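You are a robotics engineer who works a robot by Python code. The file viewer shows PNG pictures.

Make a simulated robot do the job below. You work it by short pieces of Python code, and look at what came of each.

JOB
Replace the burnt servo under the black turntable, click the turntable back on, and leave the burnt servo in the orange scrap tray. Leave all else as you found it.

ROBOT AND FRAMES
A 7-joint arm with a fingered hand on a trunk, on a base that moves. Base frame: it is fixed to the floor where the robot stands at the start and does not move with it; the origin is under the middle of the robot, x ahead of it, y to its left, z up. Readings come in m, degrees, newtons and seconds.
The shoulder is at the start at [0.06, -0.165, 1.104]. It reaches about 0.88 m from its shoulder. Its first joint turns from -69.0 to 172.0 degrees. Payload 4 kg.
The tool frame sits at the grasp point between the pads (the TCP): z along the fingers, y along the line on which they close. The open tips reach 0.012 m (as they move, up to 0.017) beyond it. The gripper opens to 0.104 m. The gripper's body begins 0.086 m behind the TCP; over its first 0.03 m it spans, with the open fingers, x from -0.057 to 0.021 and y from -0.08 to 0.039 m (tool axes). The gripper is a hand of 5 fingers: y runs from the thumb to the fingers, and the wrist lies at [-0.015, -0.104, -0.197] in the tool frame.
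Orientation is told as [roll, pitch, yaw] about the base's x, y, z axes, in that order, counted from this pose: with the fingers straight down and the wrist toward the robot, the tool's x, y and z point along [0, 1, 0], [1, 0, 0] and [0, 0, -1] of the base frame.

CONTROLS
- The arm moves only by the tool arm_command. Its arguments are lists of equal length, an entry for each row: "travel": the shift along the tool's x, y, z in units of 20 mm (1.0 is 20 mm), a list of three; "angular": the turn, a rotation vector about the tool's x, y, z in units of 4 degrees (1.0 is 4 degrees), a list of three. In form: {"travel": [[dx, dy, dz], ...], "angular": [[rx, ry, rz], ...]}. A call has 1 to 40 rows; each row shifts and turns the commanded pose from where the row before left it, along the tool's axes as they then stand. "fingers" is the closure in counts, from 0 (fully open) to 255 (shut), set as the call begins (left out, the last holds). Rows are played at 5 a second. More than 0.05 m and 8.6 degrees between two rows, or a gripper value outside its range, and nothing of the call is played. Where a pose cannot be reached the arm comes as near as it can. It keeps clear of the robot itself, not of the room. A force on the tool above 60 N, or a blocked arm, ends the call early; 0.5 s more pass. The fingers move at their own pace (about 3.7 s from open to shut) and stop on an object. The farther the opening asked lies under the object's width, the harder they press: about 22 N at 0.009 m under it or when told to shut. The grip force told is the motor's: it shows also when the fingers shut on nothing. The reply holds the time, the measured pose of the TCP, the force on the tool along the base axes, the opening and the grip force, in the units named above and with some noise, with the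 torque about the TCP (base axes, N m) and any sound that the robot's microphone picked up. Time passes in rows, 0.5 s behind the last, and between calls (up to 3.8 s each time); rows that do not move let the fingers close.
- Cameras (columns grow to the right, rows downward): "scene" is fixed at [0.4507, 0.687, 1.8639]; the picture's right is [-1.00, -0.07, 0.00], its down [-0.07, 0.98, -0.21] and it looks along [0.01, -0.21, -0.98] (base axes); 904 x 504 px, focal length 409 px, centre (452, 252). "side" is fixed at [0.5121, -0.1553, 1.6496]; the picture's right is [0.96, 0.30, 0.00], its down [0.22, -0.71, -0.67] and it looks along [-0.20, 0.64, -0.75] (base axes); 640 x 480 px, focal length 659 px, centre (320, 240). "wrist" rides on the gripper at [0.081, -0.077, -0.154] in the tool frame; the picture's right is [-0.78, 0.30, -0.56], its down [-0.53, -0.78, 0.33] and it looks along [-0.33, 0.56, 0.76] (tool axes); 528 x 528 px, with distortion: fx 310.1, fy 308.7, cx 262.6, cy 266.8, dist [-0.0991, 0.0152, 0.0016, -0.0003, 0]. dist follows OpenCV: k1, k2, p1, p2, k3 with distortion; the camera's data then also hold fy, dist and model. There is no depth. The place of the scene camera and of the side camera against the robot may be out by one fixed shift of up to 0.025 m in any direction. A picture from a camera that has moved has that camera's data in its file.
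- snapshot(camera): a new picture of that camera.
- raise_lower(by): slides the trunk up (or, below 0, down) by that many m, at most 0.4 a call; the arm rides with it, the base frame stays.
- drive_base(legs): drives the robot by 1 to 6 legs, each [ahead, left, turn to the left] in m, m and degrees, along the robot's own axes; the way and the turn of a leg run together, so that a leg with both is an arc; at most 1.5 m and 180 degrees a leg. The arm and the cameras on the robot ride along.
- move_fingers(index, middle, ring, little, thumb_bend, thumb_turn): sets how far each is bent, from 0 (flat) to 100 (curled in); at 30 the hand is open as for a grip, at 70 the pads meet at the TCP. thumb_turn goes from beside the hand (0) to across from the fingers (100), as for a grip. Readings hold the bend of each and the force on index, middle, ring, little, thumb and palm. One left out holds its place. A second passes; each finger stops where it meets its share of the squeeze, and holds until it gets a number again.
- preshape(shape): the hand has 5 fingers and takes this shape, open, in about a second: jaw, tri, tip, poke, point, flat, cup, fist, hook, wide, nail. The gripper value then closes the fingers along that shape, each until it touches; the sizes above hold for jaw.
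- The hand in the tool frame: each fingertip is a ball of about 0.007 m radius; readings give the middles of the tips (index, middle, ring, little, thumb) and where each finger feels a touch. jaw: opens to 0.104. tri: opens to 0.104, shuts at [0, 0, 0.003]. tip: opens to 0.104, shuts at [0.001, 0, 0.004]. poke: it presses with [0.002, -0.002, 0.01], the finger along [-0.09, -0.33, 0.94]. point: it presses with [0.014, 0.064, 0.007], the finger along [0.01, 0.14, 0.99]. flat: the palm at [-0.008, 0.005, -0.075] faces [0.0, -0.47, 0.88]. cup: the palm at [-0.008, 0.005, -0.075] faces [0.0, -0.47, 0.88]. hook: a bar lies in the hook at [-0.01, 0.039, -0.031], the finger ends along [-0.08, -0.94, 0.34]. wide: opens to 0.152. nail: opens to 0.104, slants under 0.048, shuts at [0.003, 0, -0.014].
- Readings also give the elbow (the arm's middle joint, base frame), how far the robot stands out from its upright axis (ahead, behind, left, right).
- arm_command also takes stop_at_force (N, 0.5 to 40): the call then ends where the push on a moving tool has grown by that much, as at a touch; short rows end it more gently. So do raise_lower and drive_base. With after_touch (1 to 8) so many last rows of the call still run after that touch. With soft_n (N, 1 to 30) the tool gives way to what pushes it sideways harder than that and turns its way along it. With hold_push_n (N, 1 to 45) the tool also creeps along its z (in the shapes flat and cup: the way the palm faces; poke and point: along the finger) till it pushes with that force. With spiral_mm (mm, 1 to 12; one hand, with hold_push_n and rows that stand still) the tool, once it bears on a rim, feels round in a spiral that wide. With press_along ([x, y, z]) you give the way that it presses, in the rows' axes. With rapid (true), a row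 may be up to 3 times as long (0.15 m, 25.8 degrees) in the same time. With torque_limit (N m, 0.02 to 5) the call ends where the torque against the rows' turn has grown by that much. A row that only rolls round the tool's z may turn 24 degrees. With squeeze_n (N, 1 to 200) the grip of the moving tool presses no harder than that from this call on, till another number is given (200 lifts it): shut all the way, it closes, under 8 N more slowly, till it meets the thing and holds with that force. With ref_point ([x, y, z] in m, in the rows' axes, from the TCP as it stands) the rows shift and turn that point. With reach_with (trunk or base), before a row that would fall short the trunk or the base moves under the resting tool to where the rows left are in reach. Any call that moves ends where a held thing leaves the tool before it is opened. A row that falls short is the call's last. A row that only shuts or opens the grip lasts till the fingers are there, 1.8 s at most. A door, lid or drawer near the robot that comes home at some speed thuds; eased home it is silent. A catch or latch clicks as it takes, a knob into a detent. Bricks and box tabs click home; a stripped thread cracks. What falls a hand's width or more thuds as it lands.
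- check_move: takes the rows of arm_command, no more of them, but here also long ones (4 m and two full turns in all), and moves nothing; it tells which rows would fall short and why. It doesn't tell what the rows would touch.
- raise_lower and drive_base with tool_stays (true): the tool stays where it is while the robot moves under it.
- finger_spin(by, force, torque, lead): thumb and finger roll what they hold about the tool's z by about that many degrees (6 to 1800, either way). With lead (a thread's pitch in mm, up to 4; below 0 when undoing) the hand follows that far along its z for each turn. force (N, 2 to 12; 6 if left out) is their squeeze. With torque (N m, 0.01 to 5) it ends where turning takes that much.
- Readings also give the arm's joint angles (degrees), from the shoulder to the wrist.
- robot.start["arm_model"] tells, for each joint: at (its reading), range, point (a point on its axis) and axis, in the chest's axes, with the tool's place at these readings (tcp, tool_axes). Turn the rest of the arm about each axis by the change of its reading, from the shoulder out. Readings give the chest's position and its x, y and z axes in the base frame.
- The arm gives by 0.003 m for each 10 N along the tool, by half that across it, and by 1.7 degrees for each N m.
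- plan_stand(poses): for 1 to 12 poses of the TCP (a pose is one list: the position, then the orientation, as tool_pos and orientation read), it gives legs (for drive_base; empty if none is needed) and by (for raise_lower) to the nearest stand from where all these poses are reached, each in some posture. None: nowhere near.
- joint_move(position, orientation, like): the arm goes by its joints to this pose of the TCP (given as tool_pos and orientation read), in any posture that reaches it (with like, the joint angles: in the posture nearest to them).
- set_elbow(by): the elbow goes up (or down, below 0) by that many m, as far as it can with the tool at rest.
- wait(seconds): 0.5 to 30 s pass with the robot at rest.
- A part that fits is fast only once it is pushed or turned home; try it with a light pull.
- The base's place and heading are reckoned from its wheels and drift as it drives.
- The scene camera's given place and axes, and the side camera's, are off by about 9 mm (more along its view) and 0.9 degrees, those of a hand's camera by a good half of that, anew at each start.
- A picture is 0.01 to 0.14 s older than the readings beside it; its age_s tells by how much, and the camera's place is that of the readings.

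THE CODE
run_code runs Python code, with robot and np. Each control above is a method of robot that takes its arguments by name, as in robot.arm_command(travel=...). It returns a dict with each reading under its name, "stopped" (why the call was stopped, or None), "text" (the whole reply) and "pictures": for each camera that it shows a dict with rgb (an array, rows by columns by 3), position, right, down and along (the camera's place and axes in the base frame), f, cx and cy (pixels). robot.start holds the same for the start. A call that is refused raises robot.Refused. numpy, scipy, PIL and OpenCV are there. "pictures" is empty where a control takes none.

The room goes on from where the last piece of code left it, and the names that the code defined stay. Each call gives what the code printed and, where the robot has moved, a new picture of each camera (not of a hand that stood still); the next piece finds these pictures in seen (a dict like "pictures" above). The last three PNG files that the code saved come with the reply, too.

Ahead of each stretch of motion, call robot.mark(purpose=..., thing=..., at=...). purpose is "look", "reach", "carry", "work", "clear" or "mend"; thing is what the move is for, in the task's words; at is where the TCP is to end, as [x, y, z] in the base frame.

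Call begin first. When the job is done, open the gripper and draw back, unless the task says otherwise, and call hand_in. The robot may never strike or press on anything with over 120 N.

Request:
begin()

```text
The code runs in /workdir/runs/start0.
t: 0.0
tool_pos: [0.5172, -0.0243, 0.9631]
orientation: [0.0, 0.1, -0.1]
ft_force: [-0.2, 0.2, -0.4]
torque: [0.0, 0.02, 0.0]
gripper_width: 0.1038
finger_force: 0.0
shape: jaw
bend: [30.0, 30.0, 30.0, 30.0, 30.0, 97.0]
finger forces: [0.0, 0.0, 0.1, 0.0, 0.0, 0.1]
fingertips: [[0.0062, 0.0583, 0.0035], [-0.0103, 0.0589, 0.0044], [-0.028, 0.0591, -0.0008], [-0.0429, 0.0571, -0.0193], [-0.0009, -0.059, 0.0024]]
joint angles: [78.3, 32.6, -66.0, 117.6, 51.5, -101.8, 72.0]
elbow: [0.3519, -0.3368, 1.056]
trunk travel left (down, up): [-0.599, 0.311]
robot x, y, heading: [-0.0024, -0.0005, -0.1]
stands out: [0.593, 0.24, 0.24, 0.408]
chest position: [0.0038, -0.0017, 1.1055]
chest axes: [[1.0, 0.0, -0.0027], [0.0, 1.0, 0.0019], [0.0027, -0.0019, 1.0]]
at 0 s; pictures: scene, wrist, side
```

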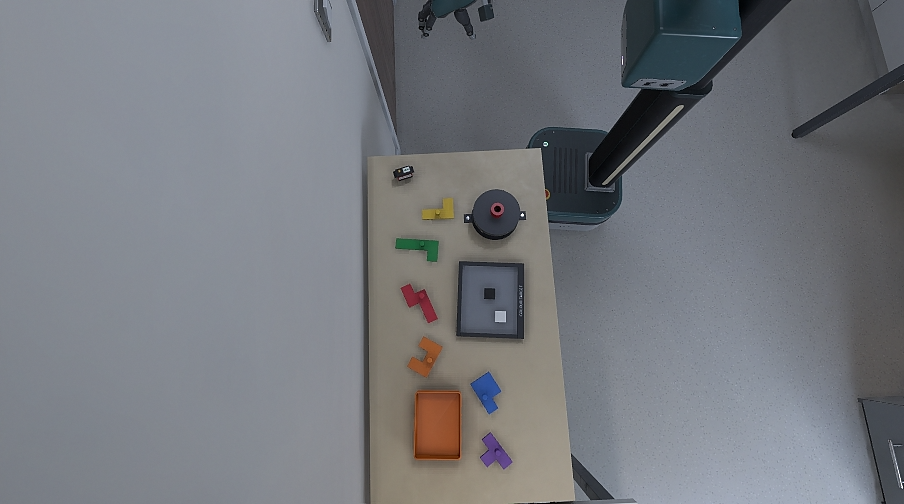

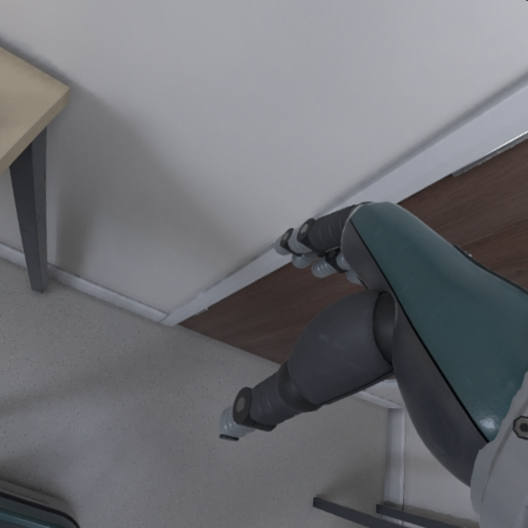

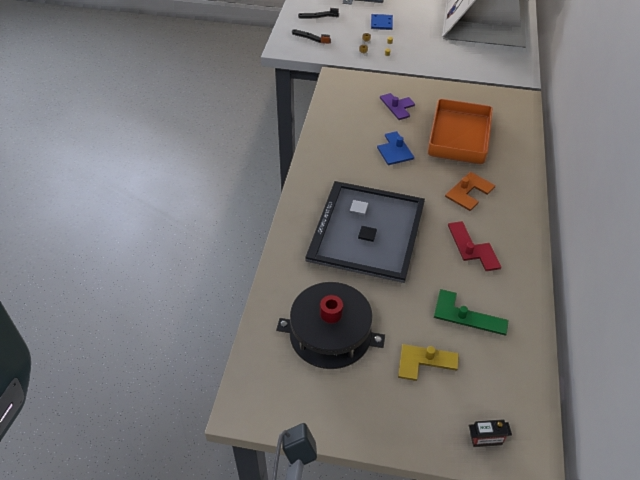

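```python
from PIL import Image
import cv2, os
print(os.getcwd())
S=robot.start
print(S.keys())
for k,v in S.items():
    if k not in('pictures','text'): print(k,v)
for c,p in S['pictures'].items():
    print(c,{k:v for k,v in p.items() if k!='rgb'},p['rgb'].shape)
def crop(p,x0,y0,x1,y1,s,name):
    im=Image.fromarray(p['rgb'] if isinstance(p,dict) else p).crop((x0,y0,x1,y1)).resize((int((x1-x0)*s),int((y1-y0)*s)),Image.BICUBIC)
    im.save(name)
crop(S['pictures']['scene'],360,135,570,280,6,'a.png')
crop(S['pictures']['side'],260,260,540,470,4,'b.png')
```

```text
/workdir/runs/start0
dict_keys(['stopped', 'text', 't', 'tool_pos', 'orientation', 'ft_force', 'torque', 'gripper_width', 'finger_force', 'shape', 'bend', 'finger forces', 'fingertips', 'joint angles', 'elbow', 'trunk travel left (down, up)', 'robot x, y, heading', 'stands out', 'chest position', 'chest axes', 'pictures', 'arm_model'])
stopped None
t 0.0
tool_pos [0.5172, -0.0243, 0.9631]
orientation [0.0, 0.1, -0.1]
ft_force [-0.2, 0.2, -0.4]
torque [0.0, 0.02, 0.0]
gripper_width 0.1038
finger_force 0.0
shape jaw
bend [30.0, 30.0, 30.0, 30.0, 30.0, 97.0]
finger forces [0.0, 0.0, 0.1, 0.0, 0.0, 0.1]
fingertips [[0.0062, 0.0583, 0.0035], [-0.0103, 0.0589, 0.0044], [-0.028, 0.0591, -0.0008], [-0.0429, 0.0571, -0.0193], [-0.0009, -0.059, 0.0024]]
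joint angles [78.3, 32.6, -66.0, 117.6, 51.5, -101.8, 72.0]
elbow [0.3519, -0.3368, 1.056]
trunk travel left (down, up) [-0.599, 0.311]
robot x, y, heading [-0.0024, -0.0005, -0.1]
stands out [0.593, 0.24, 0.24, 0.408]
chest position [0.0038, -0.0017, 1.1055]
chest axes [[1.0, 0.0, -0.0027], [0.0, 1.0, 0.0019], [0.0027, -0.0019, 1.0]]
arm_model {'at': [78.26, 32.59, -65.98, 117.58, 51.49, -101.76, 72.04], 'range': [[-66.0, 170.0], [-23.0, 147.0], [-147.0, 147.0], [2.0, 144.0], [-164.0, 164.0], [-115.0, 115.0], [-172.0, 172.0]], 'point': [[0.057, -0.0929, 0.0002], [0.057, -0.1629, 0.0004], [0.1412, -0.2179, -0.0168], [0.3489, -0.3307, -0.0508], [0.3808, -0.2377, -0.016], [0.4064, -0.0348, 0.0585], [0.4396, -0.035, 0.0147]], 'axis': [[0.0, -1.0, 0.0019], [-0.2008, -0.0019, -0.9796], [0.8254, -0.5389, -0.1682], [-0.0313, -0.3411, 0.9395], [0.1174, 0.9322, 0.3424], [0.7572, -0.3071, 0.5765], [0.6052, -0.0025, -0.7961]], 'slides': [False, False, False, False, False, False, False], 'tcp': [0.5116, -0.0204, -0.1383], 'tool_axes': [[0.0004, 1.0, -0.0028], [1.0, -0.0004, 0.0042], [0.0042, -0.0028, -1.0]]}
scene {'position': array([0.4507, 0.687 , 1.8639]), 'right': array([-0.9977, -0.068 ,  0.    ]), 'down': array([-0.0665,  0.9759, -0.2079]), 'along': array([ 0.0141, -0.2074, -0.9782]), 'f': 409.1, 'cx': 452.0, 'cy': 252.0, 'age_s': 0.076} (504, 904, 3)
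wrist {'position': array([0.4412, 0.057 , 1.118 ]), 'right': array([ 0.2961, -0.777 ,  0.5555]), 'down': array([-0.777 , -0.5342, -0.3329]), 'along': array([ 0.5555, -0.3332, -0.7618]), 'f': 310.1, 'cx': 262.6, 'cy': 266.8, 'fy': 308.7, 'dist': array([-0.0991,  0.0152,  0.0016, -0.0003,  0.    ]), 'model': 'radial', 'age_s': 0.029} (528, 528, 3)
side {'position': array([ 0.5121, -0.1553,  1.6496]), 'right': array([0.9555, 0.2951, 0.    ]), 'down': array([ 0.2198, -0.7119, -0.667 ]), 'along': array([-0.1968,  0.6373, -0.7451]), 'f': 659.4, 'cx': 320.0, 'cy': 240.0, 'age_s': 0.078} (480, 640, 3)
at 0 s; pictures: a.png, b.png
```

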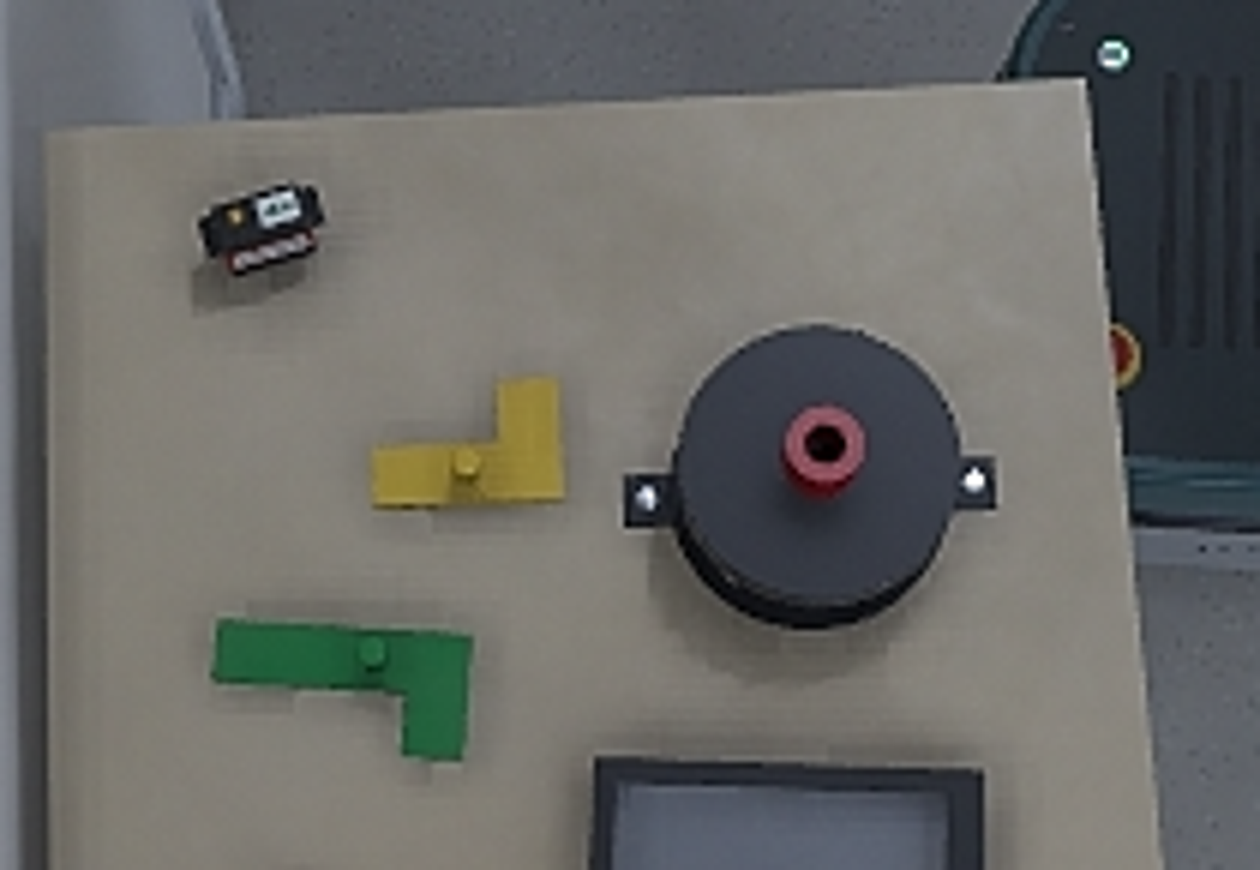

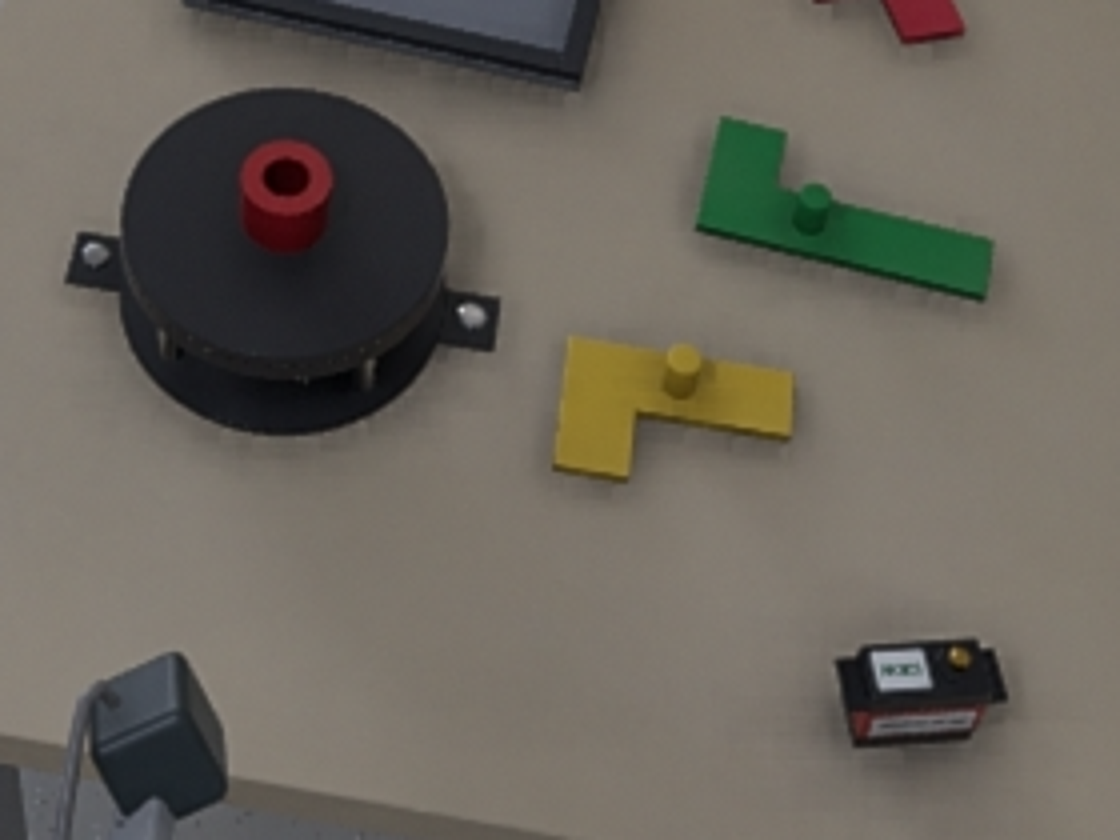

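```python
from scipy.spatial.transform import Rotation as Rot
def avg(cam,n=6):
    ps=[robot.snapshot(camera=cam)['pictures'][cam] for _ in range(n)]
    p=dict(ps[-1]); p['rgb']=np.mean([q['rgb'].astype(float) for q in ps],0).round().astype(np.uint8)
    for k in('position','right','down','along'): p[k]=np.mean([q[k] for q in ps],0)
    return p
def ray(p,u,v):
    if 'dist' in p:
        K=np.array([[p['f'],0,p['cx']],[0,p['fy'],p['cy']],[0,0,1]])
        x,y=cv2.undistortPointsIter(np.array([[[u,v]]],float),K,np.array(p['dist']),None,None,(3,100,1e-9))[0,0]
    else:
        x,y=(u-p['cx'])/p['f'],(v-p['cy'])/p['f']
    d=x*np.array(p['right'])+y*np.array(p['down'])+np.array(p['along'])
    return np.array(p['position']),d/np.linalg.norm(d)
def onz(p,u,v,z):
    o,d=ray(p,u,v); return o+d*(z-o[2])/d[2]
def tri(*obs):
    A=np.zeros((3,3));b=np.zeros(3);rs=[ray(*o) for o in obs]
    for o,d in rs:
        M=np.eye(3)-np.outer(d,d);A+=M;b+=M@o
    X=np.linalg.solve(A,b)
    return X,[float(np.linalg.norm(np.cross(X-o,d))) for o,d in rs]
def proj(p,X):
    X=np.atleast_2d(X)-np.array(p['position'])
    c=X@np.array([p['right'],p['down'],p['along']]).T
    if 'dist' in p:
        K=np.array([[p['f'],0,p['cx']],[0,p['fy'],p['cy']],[0,0,1]])
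        return cv2.projectPoints(c,np.zeros(3),np.zeros(3),K,np.array(p['dist']))[0][:,0]
    return np.c_[p['f']*c[:,0]/c[:,2]+p['cx'],p['f']*c[:,1]/c[:,2]+p['cy']]
np.set_printoptions(precision=4,suppress=True)
sc0=avg('scene');sd0=avg('side')
def crop(p,x0,y0,x1,y1,s,name,g=1.0):
    a=p['rgb'] if isinstance(p,dict) else p
    a=(255*(a/255.)**g).astype(np.uint8)
    Image.fromarray(a).crop((x0,y0,x1,y1)).resize((int((x1-x0)*s),int((y1-y0)*s)),Image.BICUBIC).save(name)
A=lambda x,y:(360+x/6-.5,135+y/6-.5)
B=lambda x,y:(260+x/4-.5,260+y/4-.5)
for n,a,b in [('hub',A(824,443),B(286,176)),('boltL',A(973,481),B(95,253)),('boltR',A(646,497),B(471,316)),('spline',A(235,215),B(959,657)),('label',A(279,208),B(900,669)),('yknob',A(466,462),B(683,357)),('gknob',A(372,651),B(815,196)),('corner',A(1085,79),(205.5,433)),('ycorner',A(558,377),B(555,466)),('gcorner',A(463,760),B(722,118)),('white',(500,316),(359,206)),('black',(489,293),(368,232)),('tray1',(461,391),(429,153)),('tray2',(416,391),(486,161)),('tray3',(415,459),(493,106)),('tray4',(460,459),(439,99))]:
    print(n,*tri((sc0,*a),(sd0,*b)))
crop(sd0,270,270,400,380,9,'a.png',.6)
crop(sd0,455,405,525,460,14,'b.png',.7)
crop(sd0,400,80,520,180,8,'c.png',.9)
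```

```text
hub [0.3644 0.3689 0.91  ] [0.0016963566591865966, 0.0016963566591865552]
boltL [0.294  0.3604 0.8455] [0.0022331281752725677, 0.0022331281752725226]
boltR [0.4336 0.3761 0.843 ] [0.0011930654888484445, 0.0011930654888484599]
spline [0.6154 0.2739 0.8801] [0.0006474814256330861, 0.0006474814256332774]
label [0.5983 0.2672 0.8748] [6.747166785719466e-05, 6.747166785723165e-05]
yknob [0.5109 0.3707 0.8594] [0.0005123751959223425, 0.0005123751959223099]
gknob [0.5443 0.4555 0.8567] [0.0005380499644571502, 0.0005380499644570993]
corner [0.2517 0.1685 0.8432] [0.004348879443066827, 0.004348879443066909]
ycorner [0.4757 0.3244 0.8437] [0.0016364722224263017, 0.0016364722224262059]
gcorner [0.5041 0.4961 0.8382] [0.0012508158097519555, 0.0012508158097518922]
white [0.339  0.6242 0.8484] [0.00217164086888567, 0.0021716408688857787]
black [0.3688 0.5696 0.8491] [0.0021905444966066117, 0.002190544496606526]
tray1 [0.4246 0.8072 0.8386] [0.0037132684268581686, 0.003713268426858338]
tray2 [0.5307 0.8142 0.84  ] [0.0025864000030945797, 0.0025864000030944453]
tray3 [0.5202 0.9586 0.8591] [0.0039020099222999358, 0.003902009922300026]
tray4 [0.4164 0.9518 0.8581] [0.001957359716392382, 0.0019573597163923544]
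at 0 s; pictures: a.png, b.png, c.png
```

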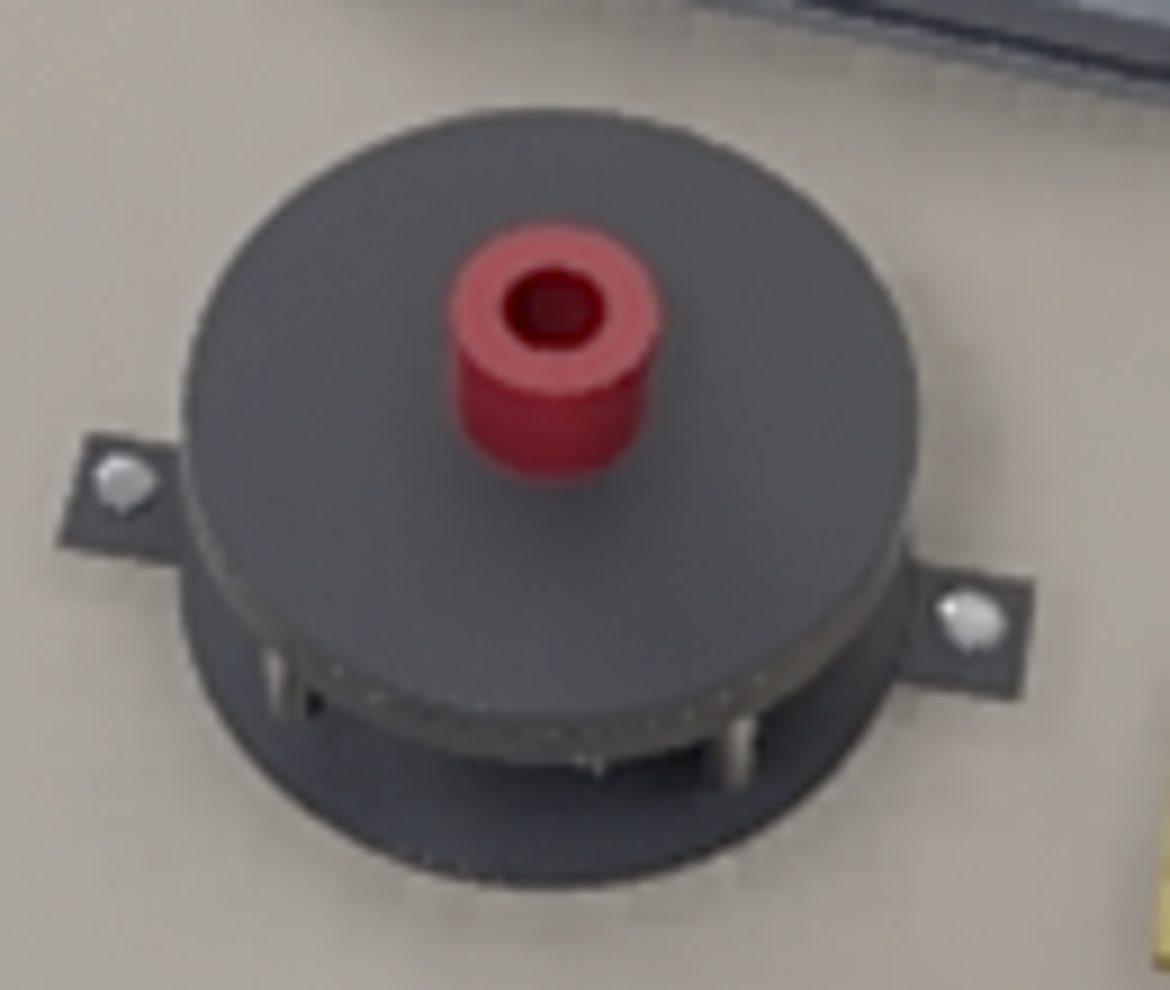

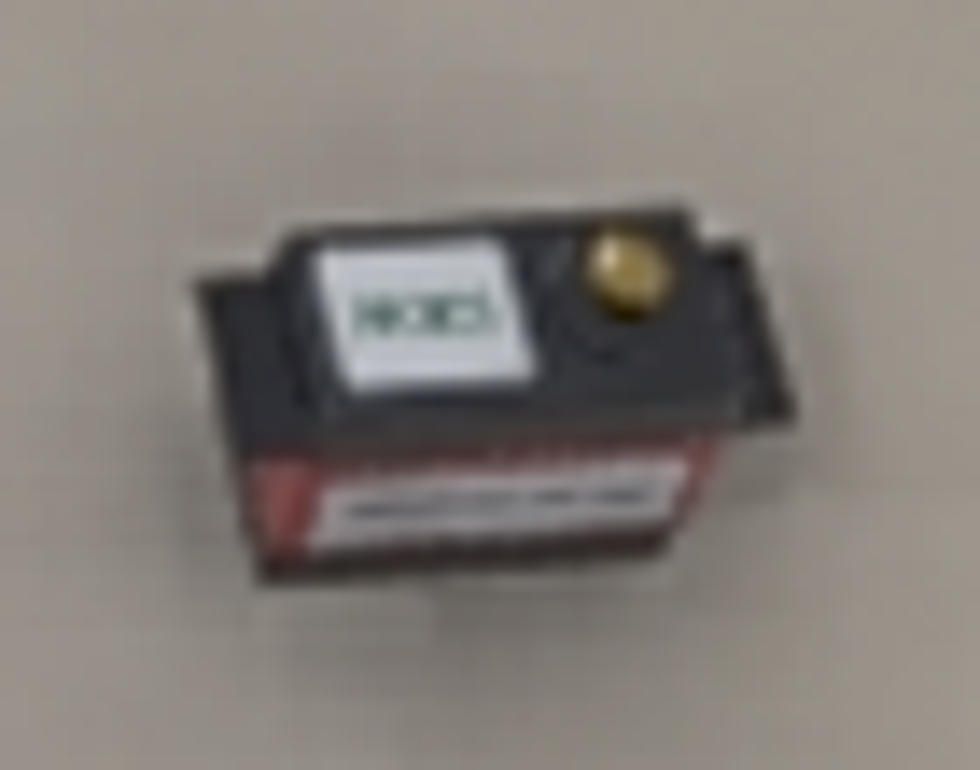

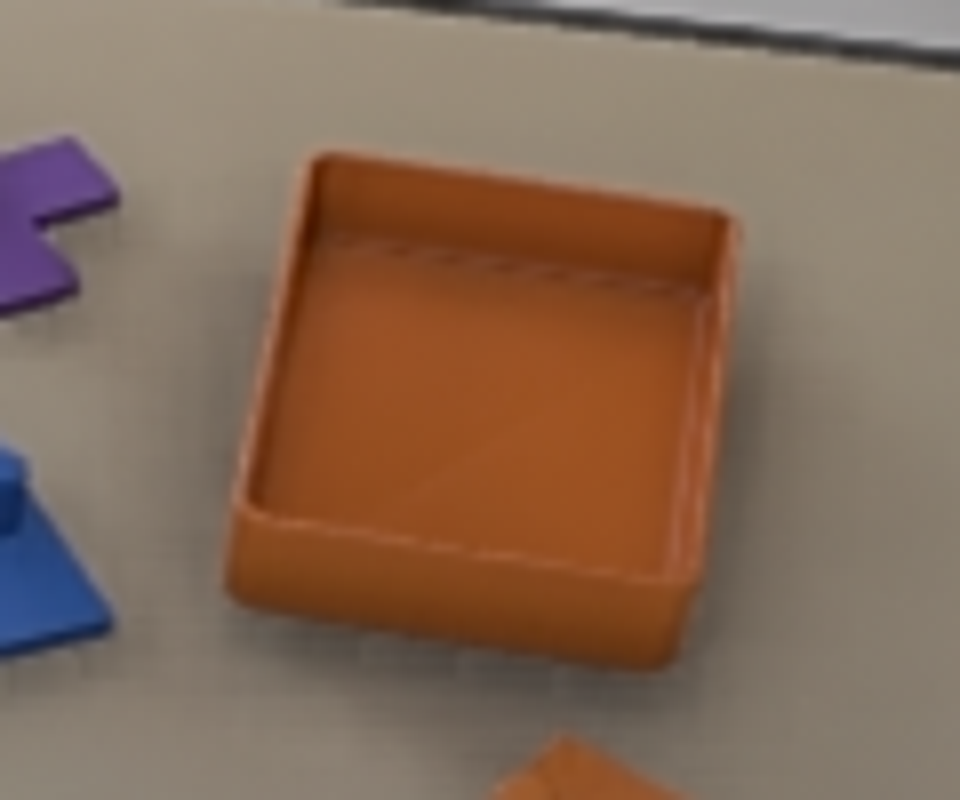

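```python
R0=np.array([[0,1,0],[1,0,0],[0,0,-1.]]).T
def Rof(o): return Rot.from_euler('xyz',o,degrees=True).as_matrix()@R0
def oof(R): return Rot.from_matrix(R@R0.T).as_euler('xyz',degrees=True)
def tips(r): return np.array(r['tool_pos'])+np.array(r['fingertips'])@Rof(r['orientation']).T
print(tips(S)); print(proj(sc0,tips(S)))
print(proj(sd0,S['pictures']['wrist']['position']),proj(sc0,S['pictures']['wrist']['position']))
def overlay(p,box,s,name,pts=(),lines=(),g=1.0):
    x0,y0,x1,y1=box
    a=(255*(p['rgb']/255.)**g).astype(np.uint8)
    im=np.array(Image.fromarray(a).crop(box).resize((int((x1-x0)*s),int((y1-y0)*s)),Image.BICUBIC))
    f=lambda X:((proj(p,np.array(X,float))+.5-[x0,y0])*s)
    if len(pts):
        for q in f(pts): cv2.drawMarker(im,(int(round(q[0])),int(round(q[1]))),(0,255,0),cv2.MARKER_CROSS,12,1)
    for L in lines:
        cv2.polylines(im,[(f(L)*16).round().astype(np.int32)],False,(255,255,0),1,cv2.LINE_AA,4)
    Image.fromarray(im).save(name)
overlay(sc0,(400,0,520,60),9,'a.png',tips(S),g=.7)
for n,uv in [('c1',(541,148)),('c2',(368,157)),('c3',(575,500)),('c4',(371,503))]: print(n,onz(sc0,*uv,.835))
for n,uv in [('c1',(205.5,433)),('c3',(322,66)),('c4',(541,90)),('w',(564,479))]: print(n,onz(sd0,*uv,.835))
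C=lambda x,y:(400+x/8-.5,80+y/8-.5)
for n,a,b in [('tray1',(461,391),C(237,510)),('tray2',(416,391),C(697,585)),('tray3',(415,459),C(740,212)),('tray4',(460,459),C(315,148))]:
    print(n,*tri((sc0,*a),(sd0,*b)))
crop(sc0,480,0,780,260,4,'b.png',.6)
poses=[[.364,.369,.9,0,0,6],[.364,.369,1.0,0,0,6],[.364,.369,.87,0,0,96],[.604,.27,.87,0,0,110],[.47,.87,.88,0,0,96],[.45,.25,.87,0,0,6]]
print(robot.plan_stand(poses=poses))
poses=[[.364,.369,.9,0,0,6],[.364,.369,1.0,0,0,6],[.364,.369,.87,0,0,-84],[.604,.27,.87,0,0,-70],[.47,.87,.88,0,0,96],[.45,.25,.87,0,0,6]]
print(robot.plan_stand(poses=poses))
```

```text
[[ 0.5755 -0.0182  0.9595]
 [ 0.5761 -0.0347  0.9586]
 [ 0.5763 -0.0524  0.9638]
 [ 0.5743 -0.0673  0.9823]
 [ 0.4582 -0.0251  0.9608]]
[[421.6697  50.5682]
 [422.0143  45.112 ]
 [422.3786  37.5743]
 [423.1455  27.0982]
 [468.2439  50.5928]]
[[313.8392 467.1451]] [[476.8828  33.6437]]
c1 [0.2438 0.1641 0.835 ]
c2 [0.71   0.2222 0.835 ]
c3 [0.1468 1.0259 0.835 ]
c4 [0.6097 1.0637 0.835 ]
c1 [0.2536 0.1719 0.835 ]
c3 [0.1515 1.0271 0.835 ]
c4 [0.6129 1.0777 0.835 ]
w [0.7073 0.2479 0.835 ]
tray1 [0.4238 0.8041 0.8641] [0.002175297119868079, 0.0021752971198681394]
tray2 [0.5286 0.8115 0.8618] [0.0021278914149817007, 0.0021278914149815086]
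tray3 [0.5192 0.9586 0.8588] [0.0029532893418385826, 0.002953289341838515]
tray4 [0.4162 0.951  0.861 ] [0.0016583400300896752, 0.001658340030089459]
{'stopped': None, 'text': 'legs: [[0.075, 0.675, 0.0], [0.0, 0.0, 30.0]]\nby: -0.1', 'legs': [[0.075, 0.675, 0.0], [0.0, 0.0, 30.0]], 'by': -0.1, 'pictures': {}}
{'stopped': None, 'text': 'legs: [[0.0, 0.675, 0.0]]\nby: 0.0', 'legs': [[0.0, 0.675, 0.0]], 'by': 0.0, 'pictures': {}}
at 0 s; pictures: scene, wrist, side, a.png, b.png
```

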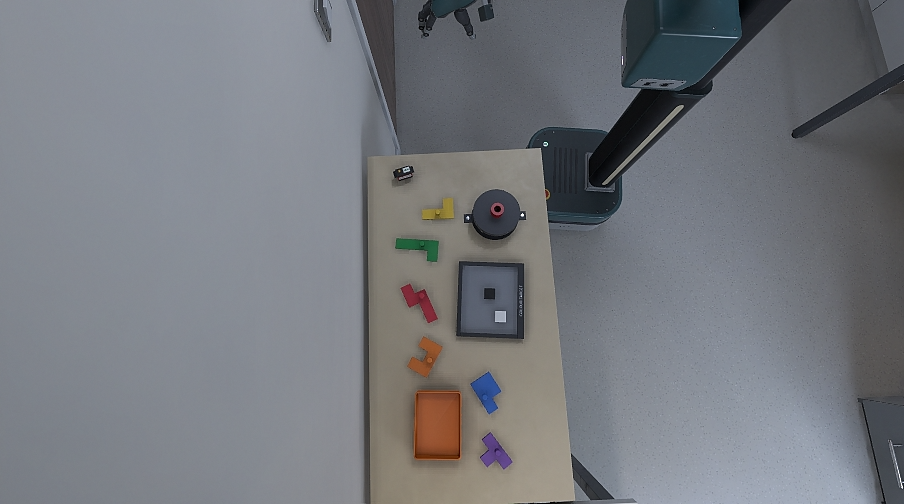

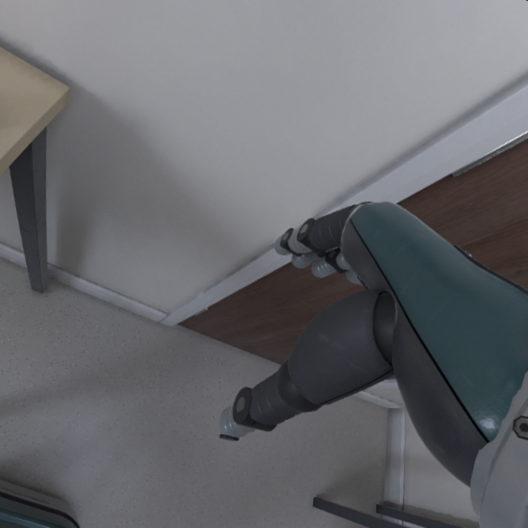

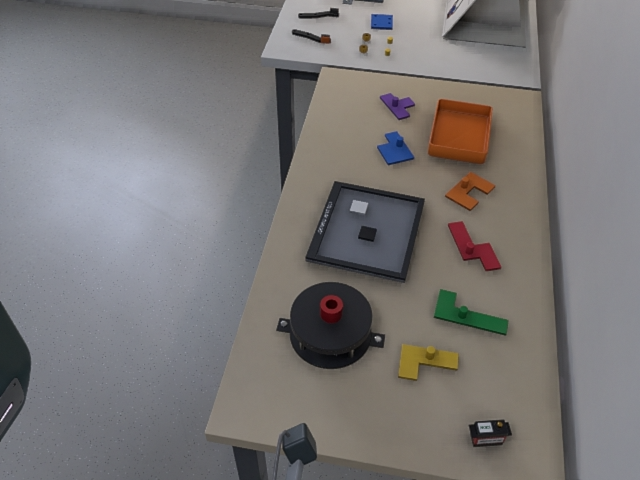

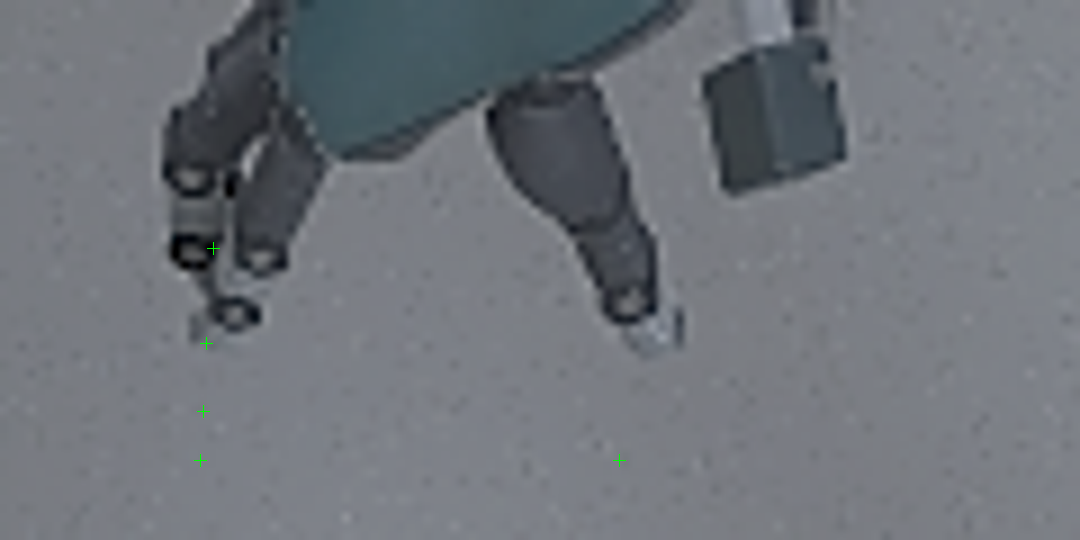

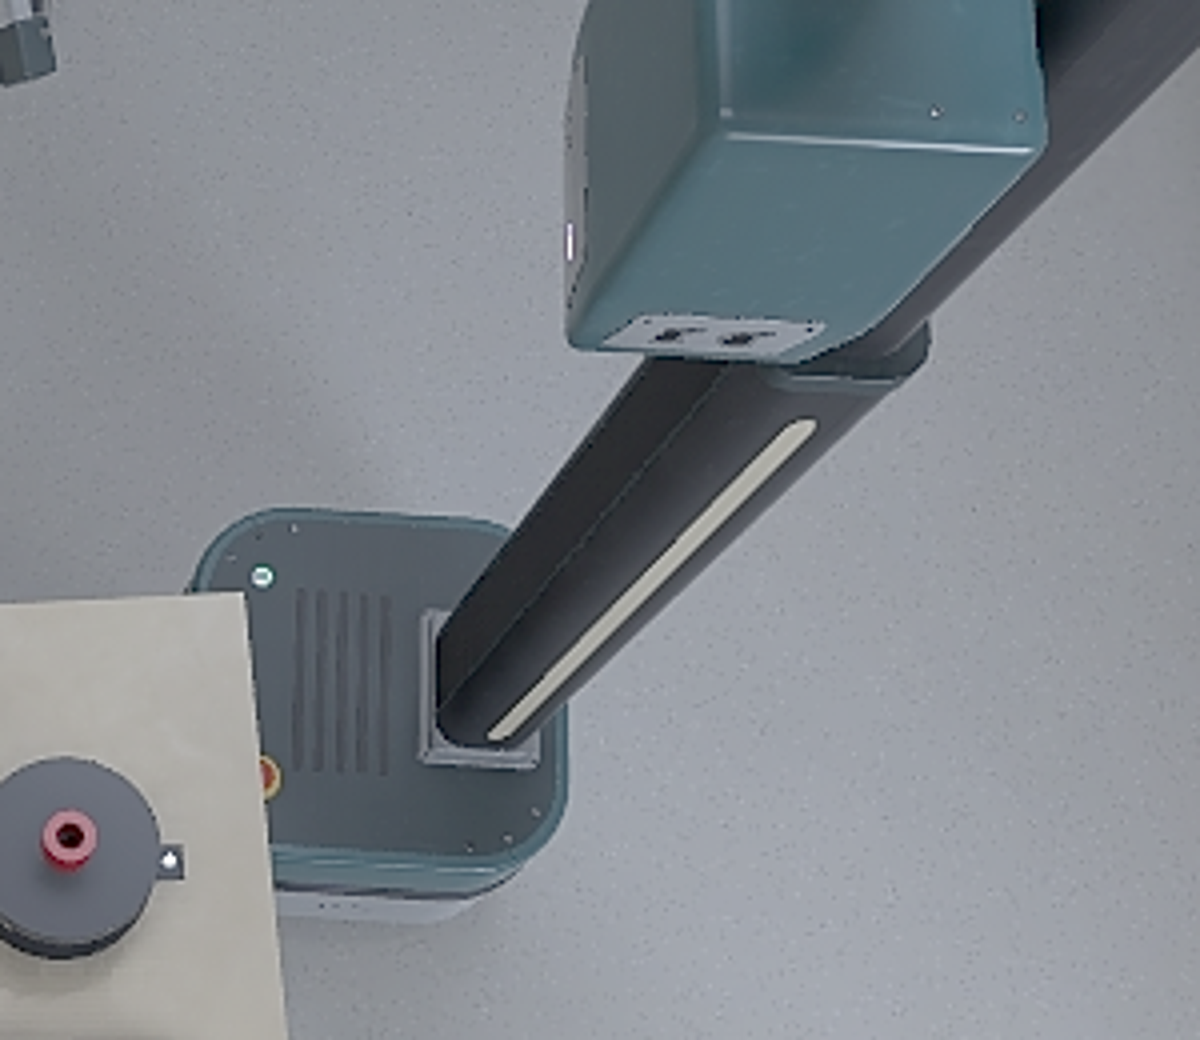

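```python
w0=S['pictures']['wrist']
X,e=tri((sc0,486,12.5),(sd0,299,443));print(X,e,w0['position']-0.015*w0['along'])
for z in(.80,.81,.82,.835): print(z,onz(w0,70,88,z))
print(tri((w0,70,88),(sc0,368,157)))
overlay(w0,(180,180,420,460),4,'a.png',tips(S),g=.7)
AM=S['arm_model']
def fk(q,full=False):
    R=np.eye(3);t=np.zeros(3);pts=[]
    for i in range(7):
        p=np.array(AM['point'][i]);a=np.array(AM['axis'][i]);a=a/np.linalg.norm(a)
        pts.append(R@p+t)
        Ri=Rot.from_rotvec(a*np.radians(q[i]-AM['at'][i])).as_matrix()
        t=R@(p-Ri@p)+t;R=R@Ri
    P=R@np.array(AM['tcp'])+t;Rt=R@np.array(AM['tool_axes']).T
    return (P,Rt,np.array(pts)) if full else (P,Rt)
from scipy.optimize import least_squares
rng_=np.array(AM['range'])
def ik(P,R,base,q0=None,w=0.002):
    Rb=Rot.from_euler('z',base[2],degrees=True).as_matrix()
    Pc=Rb.T@(np.array(P)-[base[0],base[1],1.1055+base[3]]);Rc=Rb.T@R
    mid=rng_.mean(1);half=(rng_[:,1]-rng_[:,0])/2
    def f(q):
        p,r=fk(q)
        return np.r_[p-Pc,0.3*Rot.from_matrix(r@Rc.T).as_rotvec(),w*((q-mid)/half)**3]
    s=least_squares(f,AM['at'] if q0 is None else q0,bounds=(rng_[:,0],rng_[:,1]),x_scale=50,max_nfev=60)
    return s.x,np.linalg.norm(s.fun[:6]),np.min(np.minimum(s.x-rng_[:,0],rng_[:,1]-s.x))
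import time;t=time.time()
for base in [(-.1,.5,6,0.1),(-.1,.5,6,.25),(-.15,.65,6,.2)]:
  print(base)
  for P,yaws in [([.36,.38,.87],[-84,-40,6,50,96]),([.6,.28,.85],[-70,20,110]),([.47,.88,.85],[6,50,96])]:
    for y in yaws:
        q,e,m=ik(P,Rof([0,0,y]),base);print('  ',P,y,q.round(0),round(e,4),round(m),(fk(q,True)[2][3]+[0,0,1.1055+base[3]]).round(2))
print(time.time()-t)
```

```text
[0.4289 0.0512 1.1691] [0.0024884644144556444, 0.0024884644144556717] [0.4329 0.062  1.1294]
0.8 [0.7312 0.2367 0.8   ]
0.81 [0.7221 0.231  0.81  ]
0.82 [0.713  0.2254 0.82  ]
0.835 [0.6993 0.2169 0.835 ]
(array([0.7096, 0.2206, 0.8272]), [0.0027706234725597555, 0.00277062347255983])
(-0.1, 0.5, 6, 0.1)
   [0.36, 0.38, 0.87] -84 [  91.   34. -117.  110.   74. -101.  168.] 0.0 4 [ 0.35 -0.34  1.21]
   [0.36, 0.38, 0.87] -40 [  76.   49. -102.  125.   39. -100.  126.] 0.0 15 [ 0.29 -0.41  1.14]
   [0.36, 0.38, 0.87] 6 [ 45.  64. -68. 130.  29. -72.  70.] 0.0 14 [ 0.18 -0.46  1.09]
   [0.36, 0.38, 0.87] 50 [ 36.  68. -54. 121.  64. -49.   4.] 0.0 23 [ 0.15 -0.47  1.1 ]
   [0.36, 0.38, 0.87] 96 [ 46.  61. -57. 104. 100. -67. -60.] 0.0 40 [ 0.19 -0.45  1.09]
   [0.6, 0.28, 0.85] -70 [ 73.  31. -87.  57.  45. -88. 108.] 0.0 27 [ 0.35 -0.32  1.12]
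   [0.6, 0.28, 0.85] 20 [ 52.  46. -52.  69.  63. -51.   1.] 0.0 64 [ 0.26 -0.4   1.06]
   [0.6, 0.28, 0.85] 110 [  76.   22.  -87.    7.  123.  -92. -122.] 0.0409 5 [ 0.37 -0.27  1.13]
   [0.47, 0.88, 0.85] 6 [ 70. -23. -90.  42.  35. -66.  77.] 0.0301 0 [ 0.34 -0.01  1.1 ]
   [0.47, 0.88, 0.85] 50 [ 71. -23. -88.  31.  63. -44.  16.] 0.0002 0 [ 0.35 -0.01  1.11]
   [0.47, 0.88, 0.85] 96 [ 74. -23. -90.  20. 111. -52. -60.] 0.0334 0 [ 0.35 -0.01  1.12]
(-0.1, 0.5, 6, 0.25)
   [0.36, 0.38, 0.87] -84 [  48.   33.  -84.   93.   37. -109.  153.] 0.0 6 [ 0.28 -0.33  1.16]
   [0.36, 0.38, 0.87] -40 [ 19.  36. -55. 107.   0. -94.  99.] 0.0 21 [ 0.16 -0.35  1.09]
   [0.36, 0.38, 0.87] 6 [ 16.  50. -54. 111.   9. -59.  63.] 0.0 33 [ 0.13 -0.42  1.14]
   [0.36, 0.38, 0.87] 50 [ 24.  57. -58. 103.  54. -34.  -3.] 0.0 41 [ 0.15 -0.44  1.18]
   [0.36, 0.38, 0.87] 96 [ 31.  49. -54.  87.  93. -60. -75.] 0.0 55 [ 0.19 -0.41  1.16]
   [0.6, 0.28, 0.85] -70 [ 55.  12. -55.  23.  13. -69.  98.] 0.0 21 [ 0.34 -0.22  1.17]
   [0.6, 0.28, 0.85] 20 [ 43.  31. -43.  44.  62. -38. -19.] 0.0 42 [ 0.27 -0.33  1.15]
   [0.6, 0.28, 0.85] 110 [  65.   20. -100.    7.  138.  -77. -129.] 0.0794 5 [ 0.35 -0.26  1.22]
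   [0.47, 0.88, 0.85] 6 [ 54. -23. -90.  32.  20. -51.  80.] 0.0637 0 [ 0.31 -0.01  1.18]
   [0.47, 0.88, 0.85] 50 [ 57. -23. -90.  23.  55. -28.  14.] 0.0411 0 [ 0.31 -0.01  1.19]
   [0.47, 0.88, 0.85] 96 [ 60. -23. -90.  15. 109. -40. -71.] 0.0744 0 [ 0.32 -0.01  1.2 ]
(-0.15, 0.65, 6, 0.2)
   [0.36, 0.38, 0.87] -84 [ 56.  52. -85.  95.  42. -98. 139.] 0.0 17 [ 0.24 -0.42  1.18]
   [0.36, 0.38, 0.87] -40 [ 28.  60. -56. 107.  19. -78.  96.] 0.0 37 [ 0.15 -0.45  1.15]
   [0.36, 0.38, 0.87] 6 [ 17.  69. -46. 105.  34. -41.  48.] 0.0 39 [ 0.11 -0.48  1.18]
   [0.36, 0.38, 0.87] 50 [ 23.  68. -46.  90.  95. -39. -43.] 0.0 54 [ 0.12 -0.47  1.18]
   [0.36, 0.38, 0.87] 96 [ 45.  60. -63.  70. 114. -70. -96.] 0.0 45 [ 0.19 -0.45  1.18]
   [0.6, 0.28, 0.85] -70 [ 65.  19. -62.   7.  28. -55.  82.] 0.0236 5 [ 0.36 -0.26  1.18]
   [0.6, 0.28, 0.85] 20 [ 62.  30. -44.   7.  90. -43. -60.] 0.0253 5 [ 0.33 -0.32  1.18]
   [0.6, 0.28, 0.85] 110 [  69.   31.  -97.    7.  133.  -80. -135.] 0.1354 5 [ 0.34 -0.32  1.2 ]
   [0.47, 0.88, 0.85] 6 [ 58.  -9. -81.  44.  23. -58.  68.] 0.0 14 [ 0.34 -0.09  1.13]
   [0.47, 0.88, 0.85] 50 [ 58.  -3. -77.  43.  56. -39.   2.] 0.0 20 [ 0.35 -0.13  1.13]
   [0.47, 0.88, 0.85] 96 [ 65. -16. -76.   7. 106. -57. -84.] 0.0233 5 [ 0.35 -0.05  1.18]
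3.6292636394500732
at 0 s; pictures: a.png
```

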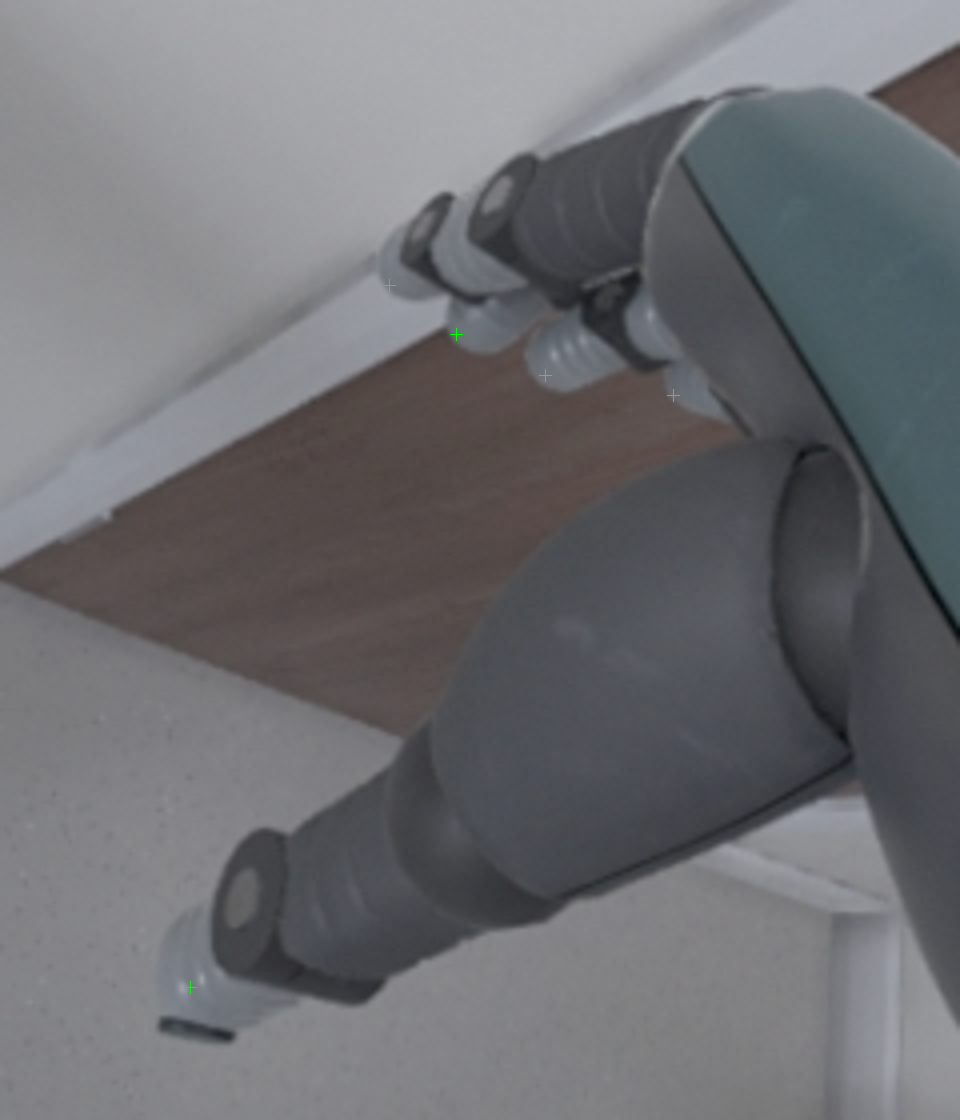

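```python
t=time.time()
req=[([.365,.38,.84],-84),([.365,.38,.88],6),([.365,.38,.84],96),([.61,.275,.84],-70),([.61,.275,.84],110),([.47,.87,.84],50)]
for base in [(0,.5,6,.1),(0,.55,6,.1),(0,.55,6,.2),(0,.6,0,.15),(0,.55,20,.15),(-.03,.5,20,.15),(-.03,.55,25,.15),(0,.62,20,.15)]:
    print(base)
    for P,y in req:
        q,e,m=ik(P,Rof([0,0,y]),base);print('  ',P,y,q.round(0),round(e,4),round(m))
print(time.time()-t)
crop(sd0,180,400,330,480,6,'a.png',.6)
crop(sc0,520,400,680,504,6,'b.png',.6)
```

```text
(0, 0.5, 6, 0.1)
   [0.365, 0.38, 0.84] -84 [  67.   43.  -98.  123.   59. -115.  172.] 0.0197 0
   [0.365, 0.38, 0.88] 6 [ 49.  70. -83. 144.  21. -76.  82.] 0.0131 0
   [0.365, 0.38, 0.84] 96 [ 27.  69. -50. 120.  93. -58. -55.] 0.0 24
   [0.61, 0.275, 0.84] -70 [ 73.  44. -94.  85.  48. -93. 123.] 0.0 22
   [0.61, 0.275, 0.84] 110 [  65.   39.  -67.   42.  108.  -91. -107.] 0.0 24
   [0.47, 0.87, 0.84] 50 [ 63. -12. -85.  65.  39. -57.  40.] 0.0 11
(0, 0.55, 6, 0.1)
   [0.365, 0.38, 0.84] -84 [  67.   50. -100.  128.   56. -115.  172.] 0.0001 0
   [0.365, 0.38, 0.88] 6 [ 45.  82. -79. 144.  22. -63.  78.] 0.0099 0
   [0.365, 0.38, 0.84] 96 [ 15.  74. -38. 117. 100. -59. -65.] 0.0 27
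   [0.61, 0.275, 0.84] -70 [ 70.  49. -89.  85.  45. -91. 117.] 0.0 24
   [0.61, 0.275, 0.84] 110 [  66.   39.  -66.   32.  107.  -95. -115.] 0.0 20
   [0.47, 0.87, 0.84] 50 [ 61.  -3. -84.  77.  38. -60.  41.] 0.0 20
(0, 0.55, 6, 0.2)
   [0.365, 0.38, 0.84] -84 [  42.   46.  -86.  115.   35. -113.  162.] 0.0 2
   [0.365, 0.38, 0.88] 6 [  5.  71. -53. 133.   5. -59.  76.] 0.0 11
   [0.365, 0.38, 0.84] 96 [ 14.  65. -46. 105.  95. -53. -74.] 0.0 39
   [0.61, 0.275, 0.84] -70 [ 49.  41. -70.  72.  28. -86. 112.] 0.0 29
   [0.61, 0.275, 0.84] 110 [  64.   27.  -93.    7.  131.  -88. -133.] 0.0141 5
   [0.47, 0.87, 0.84] 50 [ 50.  -6. -82.  64.  29. -50.  35.] 0.0 17
(0, 0.6, 0, 0.15)
   [0.365, 0.38, 0.84] -84 [  59.   50.  -98.  121.   44. -110.  161.] 0.0 5
   [0.365, 0.38, 0.88] 6 [ 12.  79. -51. 136.  18. -54.  68.] 0.0 8
   [0.365, 0.38, 0.84] 96 [ 21.  67. -46. 106. 100. -62. -78.] 0.0 38
   [0.61, 0.275, 0.84] -70 [ 59.  42. -78.  73.  35. -85. 108.] 0.0 30
   [0.61, 0.275, 0.84] 110 [  71.   25. -100.    7.  134.  -93. -133.] 0.0233 5
   [0.47, 0.87, 0.84] 50 [ 53.  -3. -83.  77.  33. -57.  34.] 0.0 20
(0, 0.55, 20, 0.15)
   [0.365, 0.38, 0.84] -84 [  40.   64.  -82.  128.   45. -112.  172.] 0.0 0
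   [0.365, 0.38, 0.88] 6 [  9.  95. -66. 144.  -3. -58. 105.] 0.0 0
   [0.365, 0.38, 0.84] 96 [ 18.  92. -64. 116. 121. -31. -85.] 0.0 28
   [0.61, 0.275, 0.84] -70 [ 46.  64. -69.  88.  39. -88. 120.] 0.0 27
   [0.61, 0.275, 0.84] 110 [  48.   55.  -51.   38.  108.  -91. -118.] 0.0 24
   [0.47, 0.87, 0.84] 50 [ 52.  12. -77.  82.  29. -60.  43.] 0.0 35
(-0.03, 0.5, 20, 0.15)
   [0.365, 0.38, 0.84] -84 [  47.   55.  -83.  121.   49. -115.  172.] 0.0021 0
   [0.365, 0.38, 0.88] 6 [  6.  82. -51. 141.   8. -67.  92.] 0.0 3
   [0.365, 0.38, 0.84] 96 [  3.  81. -39. 115. 103. -40. -66.] 0.0 29
   [0.61, 0.275, 0.84] -70 [ 54.  56. -75.  81.  40. -90. 120.] 0.0 25
   [0.61, 0.275, 0.84] 110 [  54.   47.  -53.   31.  104.  -91. -116.] 0.0 24
   [0.47, 0.87, 0.84] 50 [ 58.   3. -79.  66.  34. -54.  40.] 0.0 26
(-0.03, 0.55, 25, 0.15)
   [0.365, 0.38, 0.84] -84 [  37.   69.  -77.  126.   46. -109.  170.] 0.0 2
   [0.365, 0.38, 0.88] 6 [ 15.  99. -72. 141.  -2. -54. 110.] 0.0 3
   [0.365, 0.38, 0.84] 96 [ 33.  95. -80. 112. 130. -31. -92.] 0.0 32
   [0.61, 0.275, 0.84] -70 [ 41.  67. -62.  83.  40. -85. 117.] 0.0 30
   [0.61, 0.275, 0.84] 110 [  52.   52.  -46.   20.  101.  -95. -126.] 0.0001 18
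   [0.47, 0.87, 0.84] 50 [ 52.  17. -73.  81.  31. -59.  41.] 0.0 40
(0, 0.62, 20, 0.15)
   [0.365, 0.38, 0.84] -84 [  14.   74.  -56.  130.   38. -106.  161.] 0.0 9
   [0.365, 0.38, 0.88] 6 [ 22. 106. -84. 139. -13. -42. 114.] 0.0 5
   [0.365, 0.38, 0.84] 96 [  44.   98.  -92.  110.  135.  -37. -105.] 0.0 29
   [0.61, 0.275, 0.84] -70 [ 37.  70. -59.  85.  39. -81. 113.] 0.0 34
   [0.61, 0.275, 0.84] 110 [  58.   48.  -44.    8.   92.  -99. -137.] 0.004 6
   [0.47, 0.87, 0.84] 50 [ 47.  22. -72.  95.  28. -62.  41.] 0.0 45
3.330533266067505
at 0 s; pictures: a.png, b.png
```

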